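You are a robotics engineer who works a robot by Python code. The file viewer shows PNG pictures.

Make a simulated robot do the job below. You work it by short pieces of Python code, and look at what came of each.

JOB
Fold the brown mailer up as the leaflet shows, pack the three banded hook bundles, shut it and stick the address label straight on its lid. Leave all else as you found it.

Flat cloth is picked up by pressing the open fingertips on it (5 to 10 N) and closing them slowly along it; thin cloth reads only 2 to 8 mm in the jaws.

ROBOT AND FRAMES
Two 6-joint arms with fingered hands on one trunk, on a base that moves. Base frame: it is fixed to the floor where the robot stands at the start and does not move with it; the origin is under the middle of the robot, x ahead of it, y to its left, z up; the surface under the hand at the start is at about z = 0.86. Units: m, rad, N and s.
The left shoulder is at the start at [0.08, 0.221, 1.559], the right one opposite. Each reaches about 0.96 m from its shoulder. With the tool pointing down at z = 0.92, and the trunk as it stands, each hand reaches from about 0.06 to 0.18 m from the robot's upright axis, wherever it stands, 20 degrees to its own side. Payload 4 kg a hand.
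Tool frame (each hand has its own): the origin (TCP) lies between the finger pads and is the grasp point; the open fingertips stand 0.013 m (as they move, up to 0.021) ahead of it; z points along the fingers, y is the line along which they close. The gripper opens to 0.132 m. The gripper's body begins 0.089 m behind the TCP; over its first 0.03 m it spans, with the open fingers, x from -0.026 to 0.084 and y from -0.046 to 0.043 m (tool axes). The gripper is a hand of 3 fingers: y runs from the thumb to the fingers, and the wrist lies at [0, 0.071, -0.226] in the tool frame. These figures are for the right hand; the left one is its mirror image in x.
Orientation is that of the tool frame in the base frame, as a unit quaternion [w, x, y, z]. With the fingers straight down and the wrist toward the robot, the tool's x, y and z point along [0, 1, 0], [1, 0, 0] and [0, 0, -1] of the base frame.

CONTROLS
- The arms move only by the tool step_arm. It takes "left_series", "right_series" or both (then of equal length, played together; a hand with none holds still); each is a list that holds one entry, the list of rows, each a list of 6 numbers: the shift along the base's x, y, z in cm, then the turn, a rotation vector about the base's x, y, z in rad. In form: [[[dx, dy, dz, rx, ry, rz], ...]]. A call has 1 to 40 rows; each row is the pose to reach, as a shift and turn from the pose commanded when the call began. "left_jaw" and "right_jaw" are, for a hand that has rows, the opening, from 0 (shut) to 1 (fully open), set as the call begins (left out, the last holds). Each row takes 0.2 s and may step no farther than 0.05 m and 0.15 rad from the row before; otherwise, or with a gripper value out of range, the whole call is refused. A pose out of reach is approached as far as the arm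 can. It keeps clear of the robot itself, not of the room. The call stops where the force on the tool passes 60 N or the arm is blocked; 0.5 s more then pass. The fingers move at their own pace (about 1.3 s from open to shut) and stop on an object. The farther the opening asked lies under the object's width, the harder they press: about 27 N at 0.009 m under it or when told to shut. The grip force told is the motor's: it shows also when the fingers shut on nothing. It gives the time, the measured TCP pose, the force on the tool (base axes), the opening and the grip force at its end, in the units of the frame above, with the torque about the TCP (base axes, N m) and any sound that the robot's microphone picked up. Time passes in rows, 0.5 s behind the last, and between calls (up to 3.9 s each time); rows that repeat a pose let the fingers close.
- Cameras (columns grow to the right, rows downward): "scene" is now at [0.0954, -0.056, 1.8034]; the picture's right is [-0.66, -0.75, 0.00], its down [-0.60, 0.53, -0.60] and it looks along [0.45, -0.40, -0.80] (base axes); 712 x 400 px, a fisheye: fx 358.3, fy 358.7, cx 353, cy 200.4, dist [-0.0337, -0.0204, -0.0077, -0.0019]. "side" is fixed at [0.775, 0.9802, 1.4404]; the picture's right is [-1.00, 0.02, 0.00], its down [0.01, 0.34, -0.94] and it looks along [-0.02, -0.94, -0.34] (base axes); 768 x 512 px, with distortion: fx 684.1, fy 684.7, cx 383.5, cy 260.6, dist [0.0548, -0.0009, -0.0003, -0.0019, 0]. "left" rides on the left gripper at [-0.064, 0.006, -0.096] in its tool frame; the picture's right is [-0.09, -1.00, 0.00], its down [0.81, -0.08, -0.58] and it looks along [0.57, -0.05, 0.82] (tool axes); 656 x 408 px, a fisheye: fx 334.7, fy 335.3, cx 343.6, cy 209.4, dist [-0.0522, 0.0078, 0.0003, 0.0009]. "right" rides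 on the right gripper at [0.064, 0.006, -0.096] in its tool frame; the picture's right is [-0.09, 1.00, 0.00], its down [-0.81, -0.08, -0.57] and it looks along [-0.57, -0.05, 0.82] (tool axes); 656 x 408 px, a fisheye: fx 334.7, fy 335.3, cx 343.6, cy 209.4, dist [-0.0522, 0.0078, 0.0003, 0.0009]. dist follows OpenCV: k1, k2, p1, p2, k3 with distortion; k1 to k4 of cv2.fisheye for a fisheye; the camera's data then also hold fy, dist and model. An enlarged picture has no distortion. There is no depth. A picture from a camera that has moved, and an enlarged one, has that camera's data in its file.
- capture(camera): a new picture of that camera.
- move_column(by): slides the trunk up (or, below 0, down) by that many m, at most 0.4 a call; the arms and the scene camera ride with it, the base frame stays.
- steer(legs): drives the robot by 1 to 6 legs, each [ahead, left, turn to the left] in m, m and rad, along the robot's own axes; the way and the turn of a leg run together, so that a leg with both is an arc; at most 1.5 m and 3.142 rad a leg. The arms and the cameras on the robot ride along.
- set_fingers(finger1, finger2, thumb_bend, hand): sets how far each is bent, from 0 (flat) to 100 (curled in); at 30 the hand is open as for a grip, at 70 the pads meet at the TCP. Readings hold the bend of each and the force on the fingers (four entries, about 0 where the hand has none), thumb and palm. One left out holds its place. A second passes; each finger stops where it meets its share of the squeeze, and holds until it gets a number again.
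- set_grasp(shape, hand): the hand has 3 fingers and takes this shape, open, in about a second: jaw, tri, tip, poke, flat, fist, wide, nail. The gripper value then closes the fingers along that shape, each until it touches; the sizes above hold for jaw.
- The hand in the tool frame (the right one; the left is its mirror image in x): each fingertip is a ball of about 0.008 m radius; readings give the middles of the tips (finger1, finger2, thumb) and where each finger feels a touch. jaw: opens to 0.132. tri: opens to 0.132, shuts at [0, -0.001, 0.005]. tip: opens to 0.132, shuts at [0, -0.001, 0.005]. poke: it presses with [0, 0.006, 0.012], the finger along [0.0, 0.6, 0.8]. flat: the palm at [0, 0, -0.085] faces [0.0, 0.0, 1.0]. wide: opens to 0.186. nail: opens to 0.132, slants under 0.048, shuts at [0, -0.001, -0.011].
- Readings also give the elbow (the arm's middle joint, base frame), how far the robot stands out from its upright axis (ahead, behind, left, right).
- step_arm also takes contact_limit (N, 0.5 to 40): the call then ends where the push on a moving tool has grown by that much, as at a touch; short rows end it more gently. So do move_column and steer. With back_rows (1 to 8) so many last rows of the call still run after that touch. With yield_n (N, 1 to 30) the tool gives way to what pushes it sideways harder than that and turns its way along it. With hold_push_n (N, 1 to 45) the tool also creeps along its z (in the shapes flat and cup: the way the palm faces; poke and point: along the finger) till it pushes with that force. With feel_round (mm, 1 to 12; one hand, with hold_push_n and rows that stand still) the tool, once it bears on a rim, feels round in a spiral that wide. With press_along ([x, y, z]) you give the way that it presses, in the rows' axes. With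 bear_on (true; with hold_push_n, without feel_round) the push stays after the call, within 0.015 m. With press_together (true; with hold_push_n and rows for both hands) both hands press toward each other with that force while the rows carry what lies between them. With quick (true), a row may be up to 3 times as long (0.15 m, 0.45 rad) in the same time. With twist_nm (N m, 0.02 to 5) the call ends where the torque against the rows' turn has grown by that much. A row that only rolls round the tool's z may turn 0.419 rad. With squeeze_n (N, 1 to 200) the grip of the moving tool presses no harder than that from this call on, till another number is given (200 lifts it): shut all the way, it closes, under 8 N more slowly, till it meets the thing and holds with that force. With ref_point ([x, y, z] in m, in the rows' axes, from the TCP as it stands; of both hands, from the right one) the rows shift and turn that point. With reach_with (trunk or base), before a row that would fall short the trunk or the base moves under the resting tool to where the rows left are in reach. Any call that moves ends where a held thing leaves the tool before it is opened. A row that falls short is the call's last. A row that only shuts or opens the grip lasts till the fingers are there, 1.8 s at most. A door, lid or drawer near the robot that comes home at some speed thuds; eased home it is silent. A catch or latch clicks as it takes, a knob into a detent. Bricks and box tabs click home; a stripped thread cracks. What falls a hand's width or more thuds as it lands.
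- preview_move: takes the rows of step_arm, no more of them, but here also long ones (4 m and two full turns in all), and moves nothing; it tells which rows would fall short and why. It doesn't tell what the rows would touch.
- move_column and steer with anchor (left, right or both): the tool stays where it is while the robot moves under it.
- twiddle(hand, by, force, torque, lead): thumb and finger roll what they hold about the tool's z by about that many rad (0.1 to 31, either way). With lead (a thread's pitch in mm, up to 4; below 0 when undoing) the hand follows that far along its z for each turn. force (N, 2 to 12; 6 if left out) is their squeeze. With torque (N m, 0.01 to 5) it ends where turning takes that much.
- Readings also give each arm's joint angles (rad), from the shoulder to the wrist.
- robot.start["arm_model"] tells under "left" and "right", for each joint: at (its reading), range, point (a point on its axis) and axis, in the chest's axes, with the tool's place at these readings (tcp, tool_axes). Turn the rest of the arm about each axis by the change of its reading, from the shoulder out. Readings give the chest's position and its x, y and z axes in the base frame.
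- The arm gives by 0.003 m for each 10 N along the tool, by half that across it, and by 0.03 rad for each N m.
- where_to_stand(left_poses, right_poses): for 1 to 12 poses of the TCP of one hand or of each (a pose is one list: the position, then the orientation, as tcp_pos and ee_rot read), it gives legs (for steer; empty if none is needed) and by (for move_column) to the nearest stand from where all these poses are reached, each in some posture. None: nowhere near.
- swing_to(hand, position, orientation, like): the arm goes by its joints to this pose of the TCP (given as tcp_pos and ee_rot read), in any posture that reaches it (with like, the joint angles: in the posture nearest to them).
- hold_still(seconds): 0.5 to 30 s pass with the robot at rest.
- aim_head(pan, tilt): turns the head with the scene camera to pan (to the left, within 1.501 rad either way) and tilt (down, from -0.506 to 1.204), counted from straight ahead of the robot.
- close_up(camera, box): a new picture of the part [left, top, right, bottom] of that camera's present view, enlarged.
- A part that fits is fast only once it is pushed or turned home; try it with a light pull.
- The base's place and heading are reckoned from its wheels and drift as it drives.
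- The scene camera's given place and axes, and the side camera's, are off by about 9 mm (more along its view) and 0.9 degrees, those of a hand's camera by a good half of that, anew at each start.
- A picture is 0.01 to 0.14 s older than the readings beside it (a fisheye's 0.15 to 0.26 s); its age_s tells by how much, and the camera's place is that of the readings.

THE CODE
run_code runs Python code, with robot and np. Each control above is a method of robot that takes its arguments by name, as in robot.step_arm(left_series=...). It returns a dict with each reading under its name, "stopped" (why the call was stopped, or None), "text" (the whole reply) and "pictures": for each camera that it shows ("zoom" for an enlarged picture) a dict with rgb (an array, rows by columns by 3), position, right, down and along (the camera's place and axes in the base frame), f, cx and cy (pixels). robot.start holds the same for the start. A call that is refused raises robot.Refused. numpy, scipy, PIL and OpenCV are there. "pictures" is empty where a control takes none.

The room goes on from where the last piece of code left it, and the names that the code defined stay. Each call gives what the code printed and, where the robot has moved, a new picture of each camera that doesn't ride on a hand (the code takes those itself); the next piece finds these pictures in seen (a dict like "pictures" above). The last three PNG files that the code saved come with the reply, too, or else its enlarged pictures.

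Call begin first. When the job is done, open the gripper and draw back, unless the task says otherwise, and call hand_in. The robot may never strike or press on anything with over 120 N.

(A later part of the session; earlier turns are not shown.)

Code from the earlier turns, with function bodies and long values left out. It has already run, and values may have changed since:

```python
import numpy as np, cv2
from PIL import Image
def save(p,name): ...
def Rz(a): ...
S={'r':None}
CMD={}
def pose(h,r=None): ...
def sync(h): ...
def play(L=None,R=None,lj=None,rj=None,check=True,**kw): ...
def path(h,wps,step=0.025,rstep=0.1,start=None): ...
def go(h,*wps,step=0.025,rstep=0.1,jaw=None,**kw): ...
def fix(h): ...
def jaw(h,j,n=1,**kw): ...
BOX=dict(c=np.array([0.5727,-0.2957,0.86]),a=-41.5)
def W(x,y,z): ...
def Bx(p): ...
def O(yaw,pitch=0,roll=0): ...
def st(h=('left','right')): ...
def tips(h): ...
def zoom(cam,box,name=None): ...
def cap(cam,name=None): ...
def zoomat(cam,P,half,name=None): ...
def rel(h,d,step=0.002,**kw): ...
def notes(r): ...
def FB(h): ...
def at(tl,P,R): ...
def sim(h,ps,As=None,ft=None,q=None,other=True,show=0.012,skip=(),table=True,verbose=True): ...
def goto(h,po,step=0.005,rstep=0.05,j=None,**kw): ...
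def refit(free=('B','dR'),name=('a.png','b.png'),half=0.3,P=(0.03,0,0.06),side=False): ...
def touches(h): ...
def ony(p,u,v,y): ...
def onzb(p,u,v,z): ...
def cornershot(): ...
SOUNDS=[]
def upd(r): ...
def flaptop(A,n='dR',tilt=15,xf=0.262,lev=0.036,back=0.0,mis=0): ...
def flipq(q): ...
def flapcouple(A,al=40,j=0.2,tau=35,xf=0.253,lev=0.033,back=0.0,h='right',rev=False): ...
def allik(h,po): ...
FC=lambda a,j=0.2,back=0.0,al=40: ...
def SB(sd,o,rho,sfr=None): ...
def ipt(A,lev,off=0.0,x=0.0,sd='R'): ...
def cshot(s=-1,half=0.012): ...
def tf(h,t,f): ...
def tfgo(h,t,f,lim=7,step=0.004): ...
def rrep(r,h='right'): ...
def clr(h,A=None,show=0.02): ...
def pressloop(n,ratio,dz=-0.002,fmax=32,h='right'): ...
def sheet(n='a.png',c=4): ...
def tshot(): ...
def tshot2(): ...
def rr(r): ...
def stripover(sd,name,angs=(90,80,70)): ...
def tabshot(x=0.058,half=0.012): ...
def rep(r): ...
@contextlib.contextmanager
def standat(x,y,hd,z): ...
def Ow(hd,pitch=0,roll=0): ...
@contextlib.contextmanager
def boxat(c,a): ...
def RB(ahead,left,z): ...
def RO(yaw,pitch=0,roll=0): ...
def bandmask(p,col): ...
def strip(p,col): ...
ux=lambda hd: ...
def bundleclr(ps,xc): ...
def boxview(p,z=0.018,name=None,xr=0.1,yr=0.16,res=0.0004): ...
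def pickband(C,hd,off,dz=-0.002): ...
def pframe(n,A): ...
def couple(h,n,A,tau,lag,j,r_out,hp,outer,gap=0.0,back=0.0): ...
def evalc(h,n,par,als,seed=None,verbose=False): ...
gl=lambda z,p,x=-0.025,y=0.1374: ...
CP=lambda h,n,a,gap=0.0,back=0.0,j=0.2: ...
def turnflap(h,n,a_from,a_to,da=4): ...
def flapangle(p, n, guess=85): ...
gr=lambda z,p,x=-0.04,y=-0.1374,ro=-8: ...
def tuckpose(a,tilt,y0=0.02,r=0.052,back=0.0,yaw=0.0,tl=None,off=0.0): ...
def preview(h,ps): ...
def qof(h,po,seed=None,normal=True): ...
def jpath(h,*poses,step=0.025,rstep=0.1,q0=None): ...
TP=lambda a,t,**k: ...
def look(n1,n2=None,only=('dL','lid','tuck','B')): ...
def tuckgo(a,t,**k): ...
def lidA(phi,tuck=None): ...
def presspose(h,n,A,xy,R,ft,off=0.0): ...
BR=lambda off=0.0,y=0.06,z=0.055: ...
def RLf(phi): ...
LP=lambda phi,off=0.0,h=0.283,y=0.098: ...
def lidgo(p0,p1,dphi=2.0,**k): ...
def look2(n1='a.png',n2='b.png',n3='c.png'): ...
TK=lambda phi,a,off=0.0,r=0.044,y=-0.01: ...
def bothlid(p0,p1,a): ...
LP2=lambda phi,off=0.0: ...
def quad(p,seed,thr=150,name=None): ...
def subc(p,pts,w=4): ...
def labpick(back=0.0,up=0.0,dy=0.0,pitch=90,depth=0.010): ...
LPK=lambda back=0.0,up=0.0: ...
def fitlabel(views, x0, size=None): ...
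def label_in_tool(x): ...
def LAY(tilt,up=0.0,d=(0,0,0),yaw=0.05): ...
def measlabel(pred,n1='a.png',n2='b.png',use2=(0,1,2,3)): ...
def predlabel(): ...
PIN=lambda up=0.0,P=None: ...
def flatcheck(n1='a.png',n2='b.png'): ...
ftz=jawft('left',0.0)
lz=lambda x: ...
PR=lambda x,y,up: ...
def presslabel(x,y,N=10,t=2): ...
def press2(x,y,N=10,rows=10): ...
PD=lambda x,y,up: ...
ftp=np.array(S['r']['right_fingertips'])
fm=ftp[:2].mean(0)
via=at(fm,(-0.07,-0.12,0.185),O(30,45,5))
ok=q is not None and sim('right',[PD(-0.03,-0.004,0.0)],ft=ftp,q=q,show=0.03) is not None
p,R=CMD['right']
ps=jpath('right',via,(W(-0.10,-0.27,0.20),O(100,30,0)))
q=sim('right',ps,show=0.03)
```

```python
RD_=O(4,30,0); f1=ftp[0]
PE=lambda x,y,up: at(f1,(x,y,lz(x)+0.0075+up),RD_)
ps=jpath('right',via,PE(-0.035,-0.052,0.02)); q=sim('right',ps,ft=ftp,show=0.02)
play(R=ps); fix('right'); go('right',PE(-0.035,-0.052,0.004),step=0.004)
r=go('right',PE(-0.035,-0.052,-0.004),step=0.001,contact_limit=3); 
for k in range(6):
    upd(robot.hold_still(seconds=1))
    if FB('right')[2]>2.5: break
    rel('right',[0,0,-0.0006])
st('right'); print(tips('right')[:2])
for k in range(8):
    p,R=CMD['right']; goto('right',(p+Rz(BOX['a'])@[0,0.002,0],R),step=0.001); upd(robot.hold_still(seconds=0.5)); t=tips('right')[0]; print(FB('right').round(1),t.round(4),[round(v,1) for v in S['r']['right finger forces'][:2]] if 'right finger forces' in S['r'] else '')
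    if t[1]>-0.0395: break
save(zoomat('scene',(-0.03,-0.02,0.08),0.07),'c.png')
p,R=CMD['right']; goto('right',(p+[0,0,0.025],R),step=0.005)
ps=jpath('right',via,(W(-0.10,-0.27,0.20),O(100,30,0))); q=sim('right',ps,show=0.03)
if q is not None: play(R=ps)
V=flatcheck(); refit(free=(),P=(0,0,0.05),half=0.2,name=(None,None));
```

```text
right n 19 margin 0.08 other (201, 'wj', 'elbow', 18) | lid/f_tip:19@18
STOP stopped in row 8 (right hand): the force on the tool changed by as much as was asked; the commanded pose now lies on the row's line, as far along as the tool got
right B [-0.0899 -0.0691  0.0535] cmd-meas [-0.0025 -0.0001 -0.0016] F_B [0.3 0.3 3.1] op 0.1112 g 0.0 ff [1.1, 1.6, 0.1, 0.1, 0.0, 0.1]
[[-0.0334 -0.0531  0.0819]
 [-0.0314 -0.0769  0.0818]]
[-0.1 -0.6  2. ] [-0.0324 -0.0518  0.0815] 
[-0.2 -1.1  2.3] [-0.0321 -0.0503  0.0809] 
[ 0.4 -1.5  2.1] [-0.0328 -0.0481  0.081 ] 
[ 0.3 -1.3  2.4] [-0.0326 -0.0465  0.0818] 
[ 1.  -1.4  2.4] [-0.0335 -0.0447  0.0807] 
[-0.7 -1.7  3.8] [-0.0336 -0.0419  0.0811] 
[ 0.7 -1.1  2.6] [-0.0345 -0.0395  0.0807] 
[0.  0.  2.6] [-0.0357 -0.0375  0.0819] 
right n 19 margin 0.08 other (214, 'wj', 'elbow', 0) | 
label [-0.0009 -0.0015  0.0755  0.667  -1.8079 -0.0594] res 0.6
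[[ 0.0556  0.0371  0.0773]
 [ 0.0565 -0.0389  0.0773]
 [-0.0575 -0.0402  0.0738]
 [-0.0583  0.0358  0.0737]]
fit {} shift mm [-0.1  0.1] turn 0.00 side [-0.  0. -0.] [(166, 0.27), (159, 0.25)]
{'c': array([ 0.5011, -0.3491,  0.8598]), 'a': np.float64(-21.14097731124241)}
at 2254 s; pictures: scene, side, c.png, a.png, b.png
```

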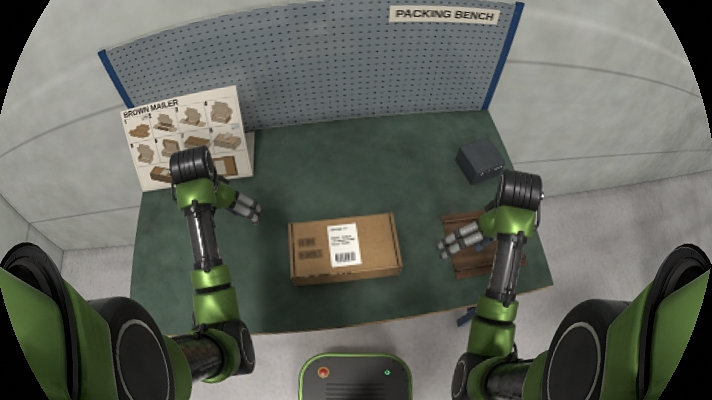

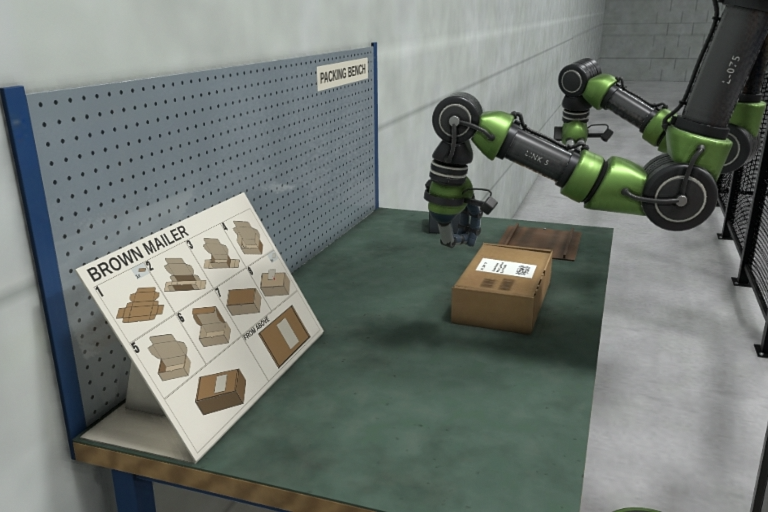

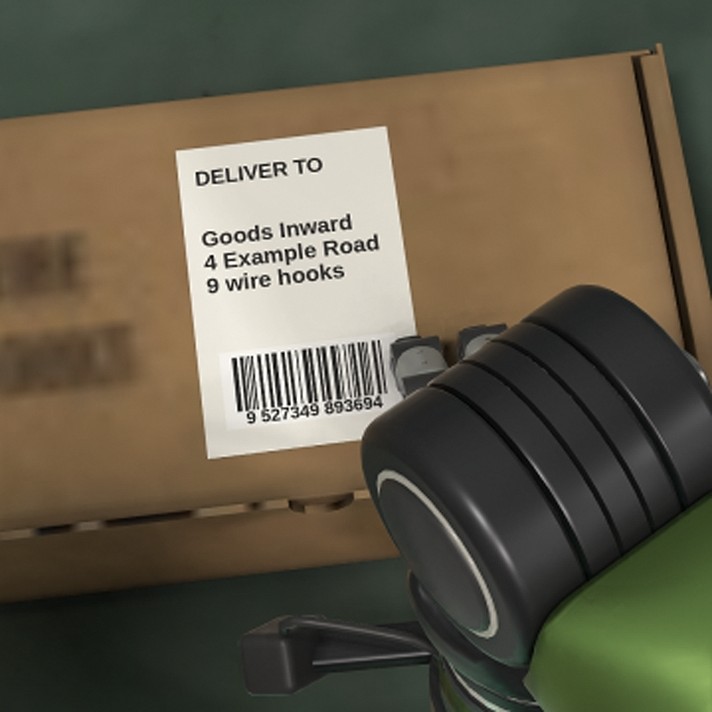

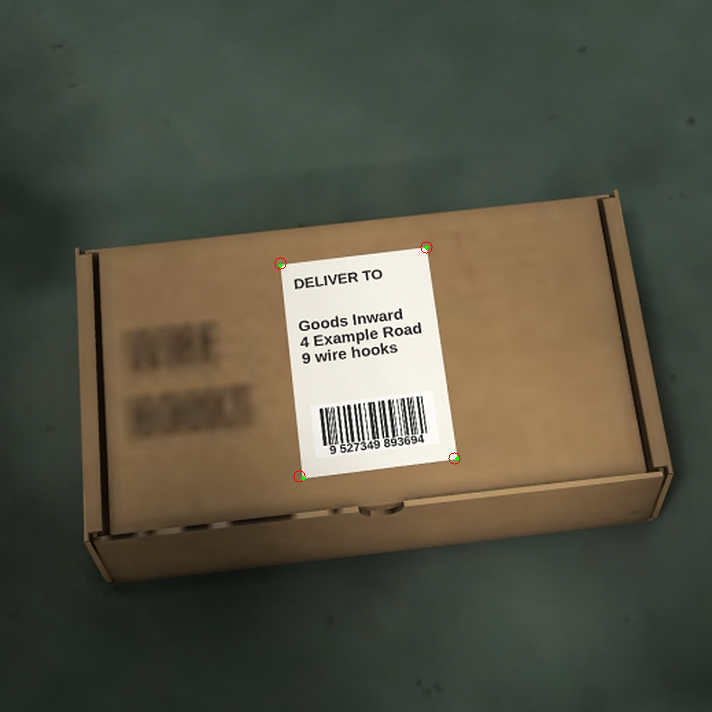

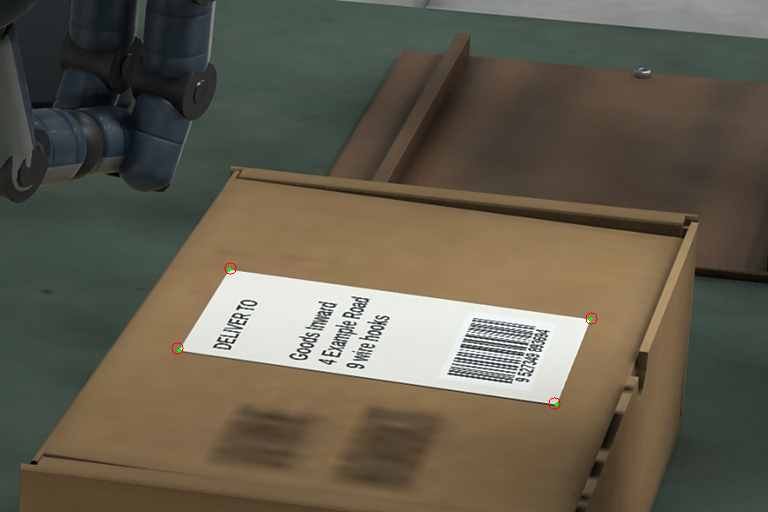

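```python
ps=jpath('left',PR(0,0.10,0.07),PR(0.045,0.018,0.03)); q=sim('left',ps,ft=ftz,show=0.03); play(L=ps); fix('left')
for y in(0.018,-0.002,-0.022):
    go('left',PR(0.046,y,0.014),step=0.02); go('left',PR(0.046,y,0.004),step=0.005)
    play(L=[CMD['left']]*8,check=False,hold_push_n=6)
    p,R=CMD['left']; ps=path('left',[(p+Rz(BOX['a'])@[-0.086,0,-0.0027],R)],step=0.004); r=play(L=ps,check=False,hold_push_n=6); print(FB('left').round(1),tips('left').round(3).tolist())
    p,R=pose('left'); goto('left',(p+[0,0,0.016],R),step=0.005)
go('left',PR(-0.03,0.0,0.04))
ps=jpath('left',(W(-0.07,0.27,0.20),O(-125,35,10))); q=sim('left',ps,show=0.03)
if q is not None: play(L=ps)
jaw('left',0.9,6); jaw('right',0.9,4)
upd(robot.hold_still(seconds=30)); upd(robot.hold_still(seconds=30))
refit(free=('lid',),P=(0,0,0.05),half=0.2,name=(None,None)); V=flatcheck(); st()
```

```text
left n 17 margin 0.20 other (171, 'wj', 'f_tip', 16) | lid/f_tip:30@16
[2.3 0.7 5.5] [[-0.04, 0.031, 0.084], [-0.032, 0.008, 0.084], [-0.038, 0.019, 0.085]]
[2.1 0.1 4.9] [[-0.038, 0.01, 0.085], [-0.03, -0.011, 0.084], [-0.036, -0.001, 0.086]]
[ 1.2 -0.4  4.4] [[-0.041, -0.009, 0.084], [-0.033, -0.031, 0.086], [-0.039, -0.02, 0.086]]
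left n 14 margin 0.16 other (174, 'wj', 'f_tip', 0) | 
fit {'lid': 90.7} shift mm [ 0.  -0.2] turn -0.01 side [-0.  0. -0.] [(170, 0.26), (154, 0.25)]
{'c': array([ 0.5011, -0.3492,  0.8598]), 'a': np.float64(-21.14776229579146)}
label [-0.0009 -0.0016  0.0755  0.6809 -1.8092 -0.0529] res 0.3
[[ 0.0556  0.0371  0.0773]
 [ 0.0565 -0.0389  0.0773]
 [-0.0574 -0.0402  0.0737]
 [-0.0583  0.0358  0.0737]]
left B [-0.0711  0.2718  0.1961] cmd-meas [ 0.0011 -0.0016  0.0039] F_B [ 0.3 -0.1  0.4] op 0.1191 g 0.0 ff [0.0, 0.1, 0.1, 0.0, 0.0, 0.0]
right B [-0.0981 -0.2663  0.1996] cmd-meas [-0.0018 -0.0036  0.0004] F_B [-0.2  0.9 -0.3] op 0.1178 g 0.1 ff [0.0, 0.0, 0.0, 0.0, 0.0, 0.1]
at 2356 s; pictures: scene, side, a.png, b.png
```

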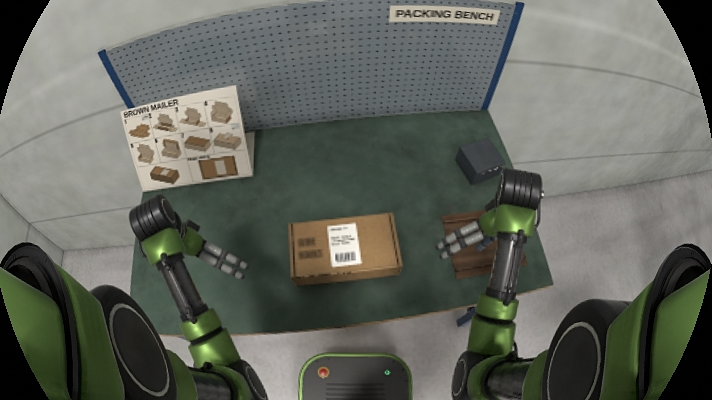

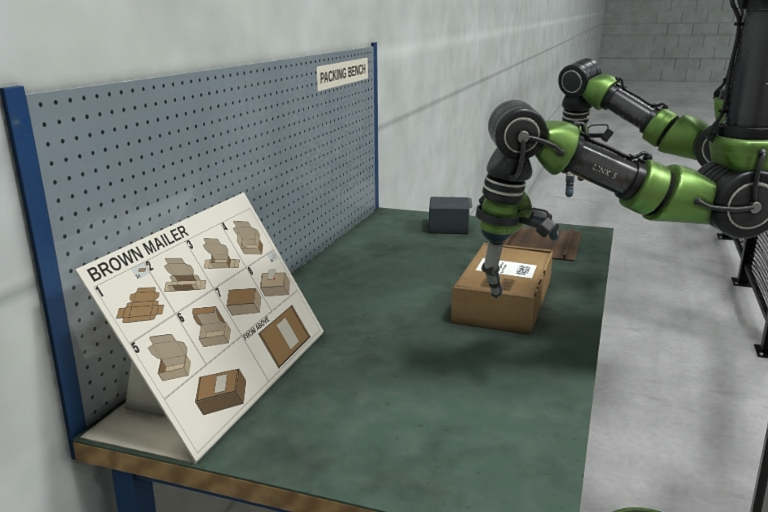

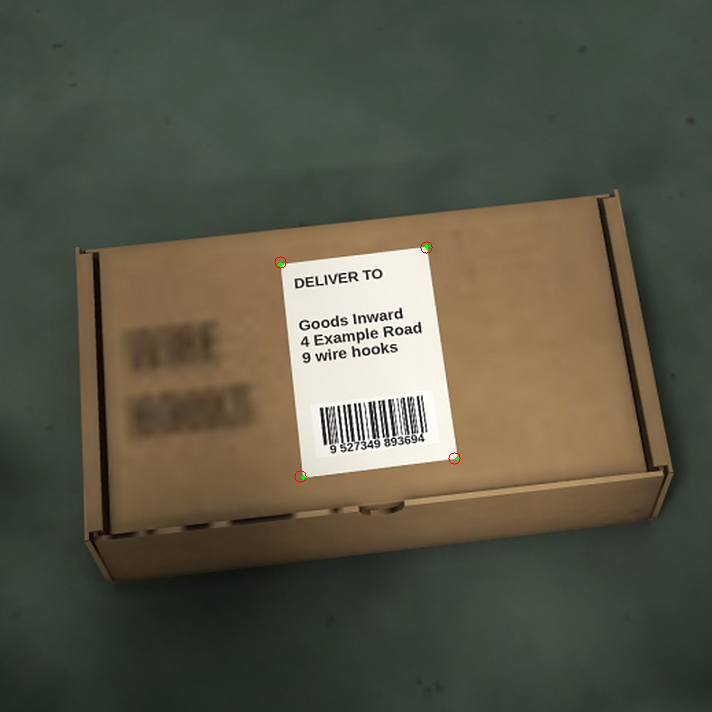

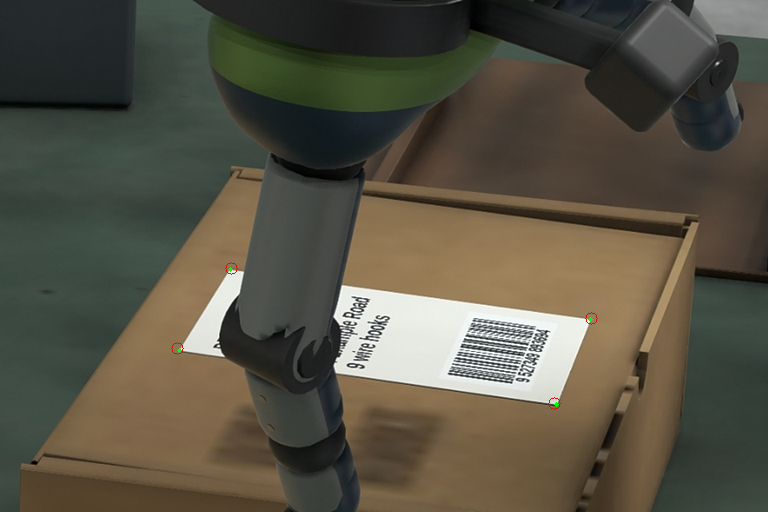

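```python
r=upd(robot.steer(legs=[[-0.13,0.0,0.0]])); notes(r); sync('left'); sync('right'); st()
now=cap('side'); a=np.asarray(robot.start['pictures']['side']['rgb']).astype(np.uint8); b=np.asarray(now['rgb']).astype(np.uint8)
Image.fromarray(np.vstack([a[150:480,40:680],b[150:480,40:680]])).resize((1120,1155),Image.BICUBIC).save('a.png')
save(zoom('scene',[270,150,430,280]),'b.png'); save(zoom('side',[430,225,580,340]),'c.png'); print(SOUNDS)
```

```text
left B [-0.1953  0.2888  0.1955] cmd-meas [0. 0. 0.] F_B [ 0.5  0.1 -0.1] op 0.1191 g 0.0 ff [0.0, 0.0, 0.0, 0.1, 0.0, 0.0]
right B [-0.2229 -0.2515  0.198 ] cmd-meas [0. 0. 0.] F_B [ 0.1  1.  -0.4] op 0.1178 g 0.0 ff [0.0, 0.0, 0.1, 0.0, 0.0, 0.0]
[(1249.7, 'heard: click, click')]
at 2358 s; pictures: scene, side, a.png, b.png, c.png
```

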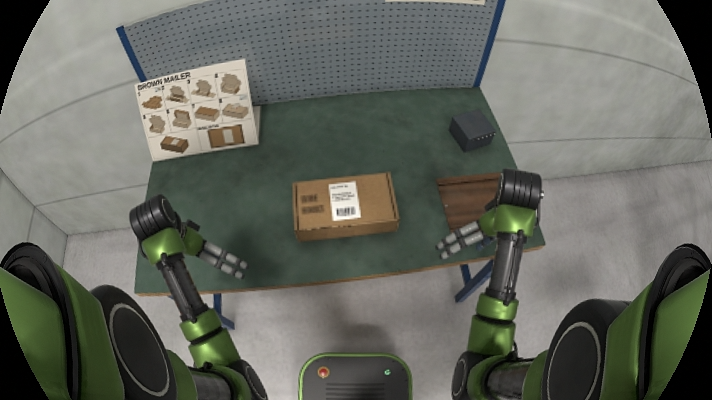

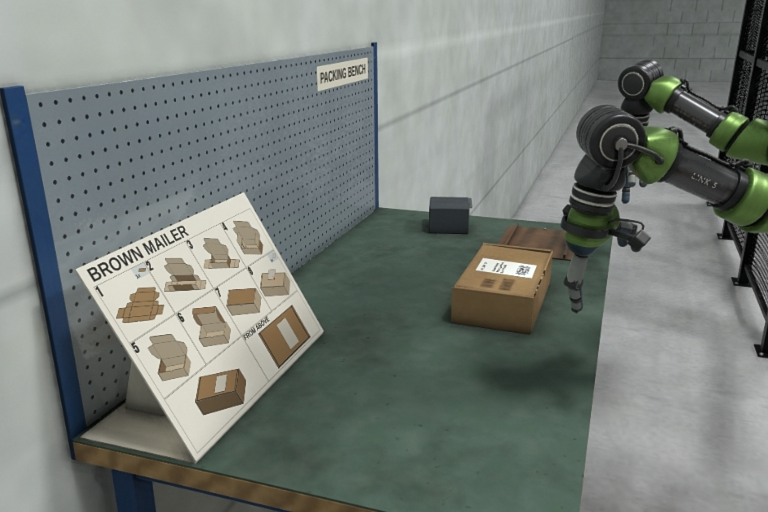

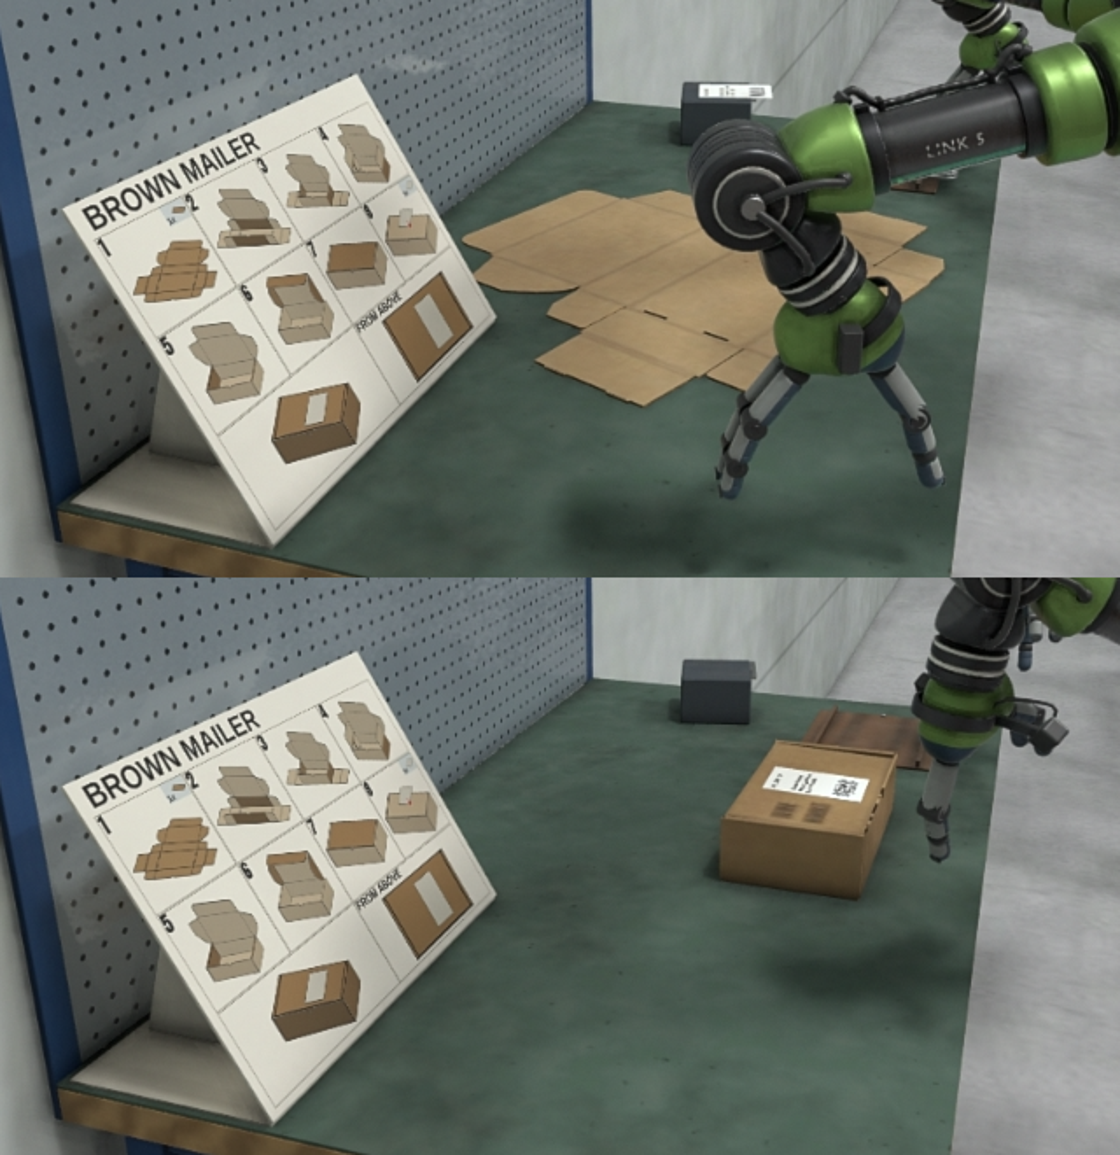

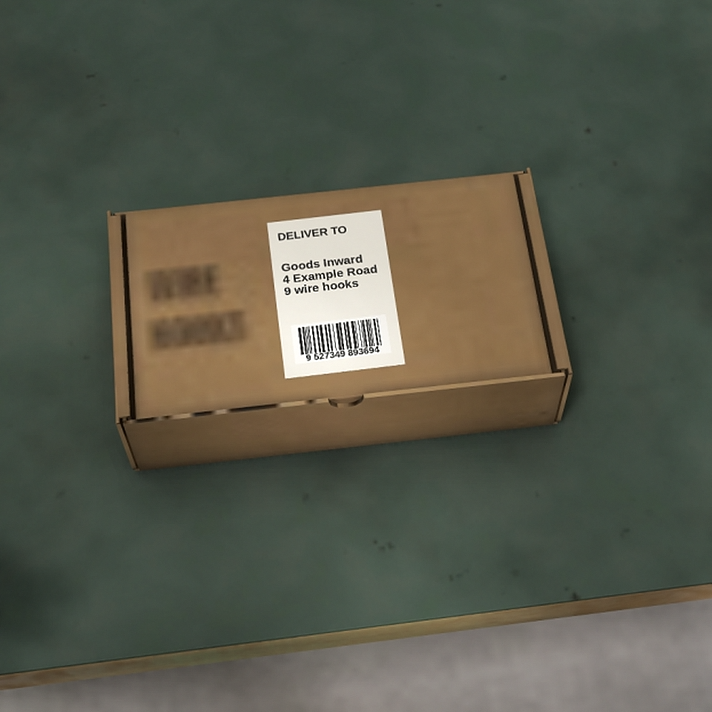

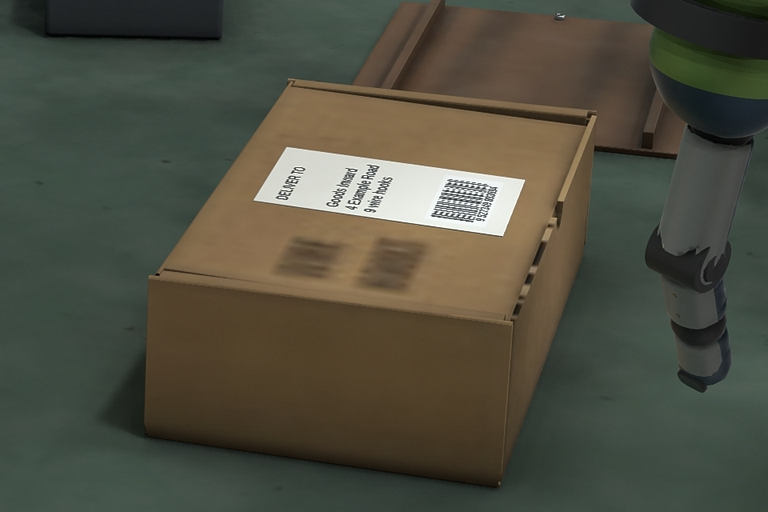

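Request:
hand_in()

```text
Handed in.
```

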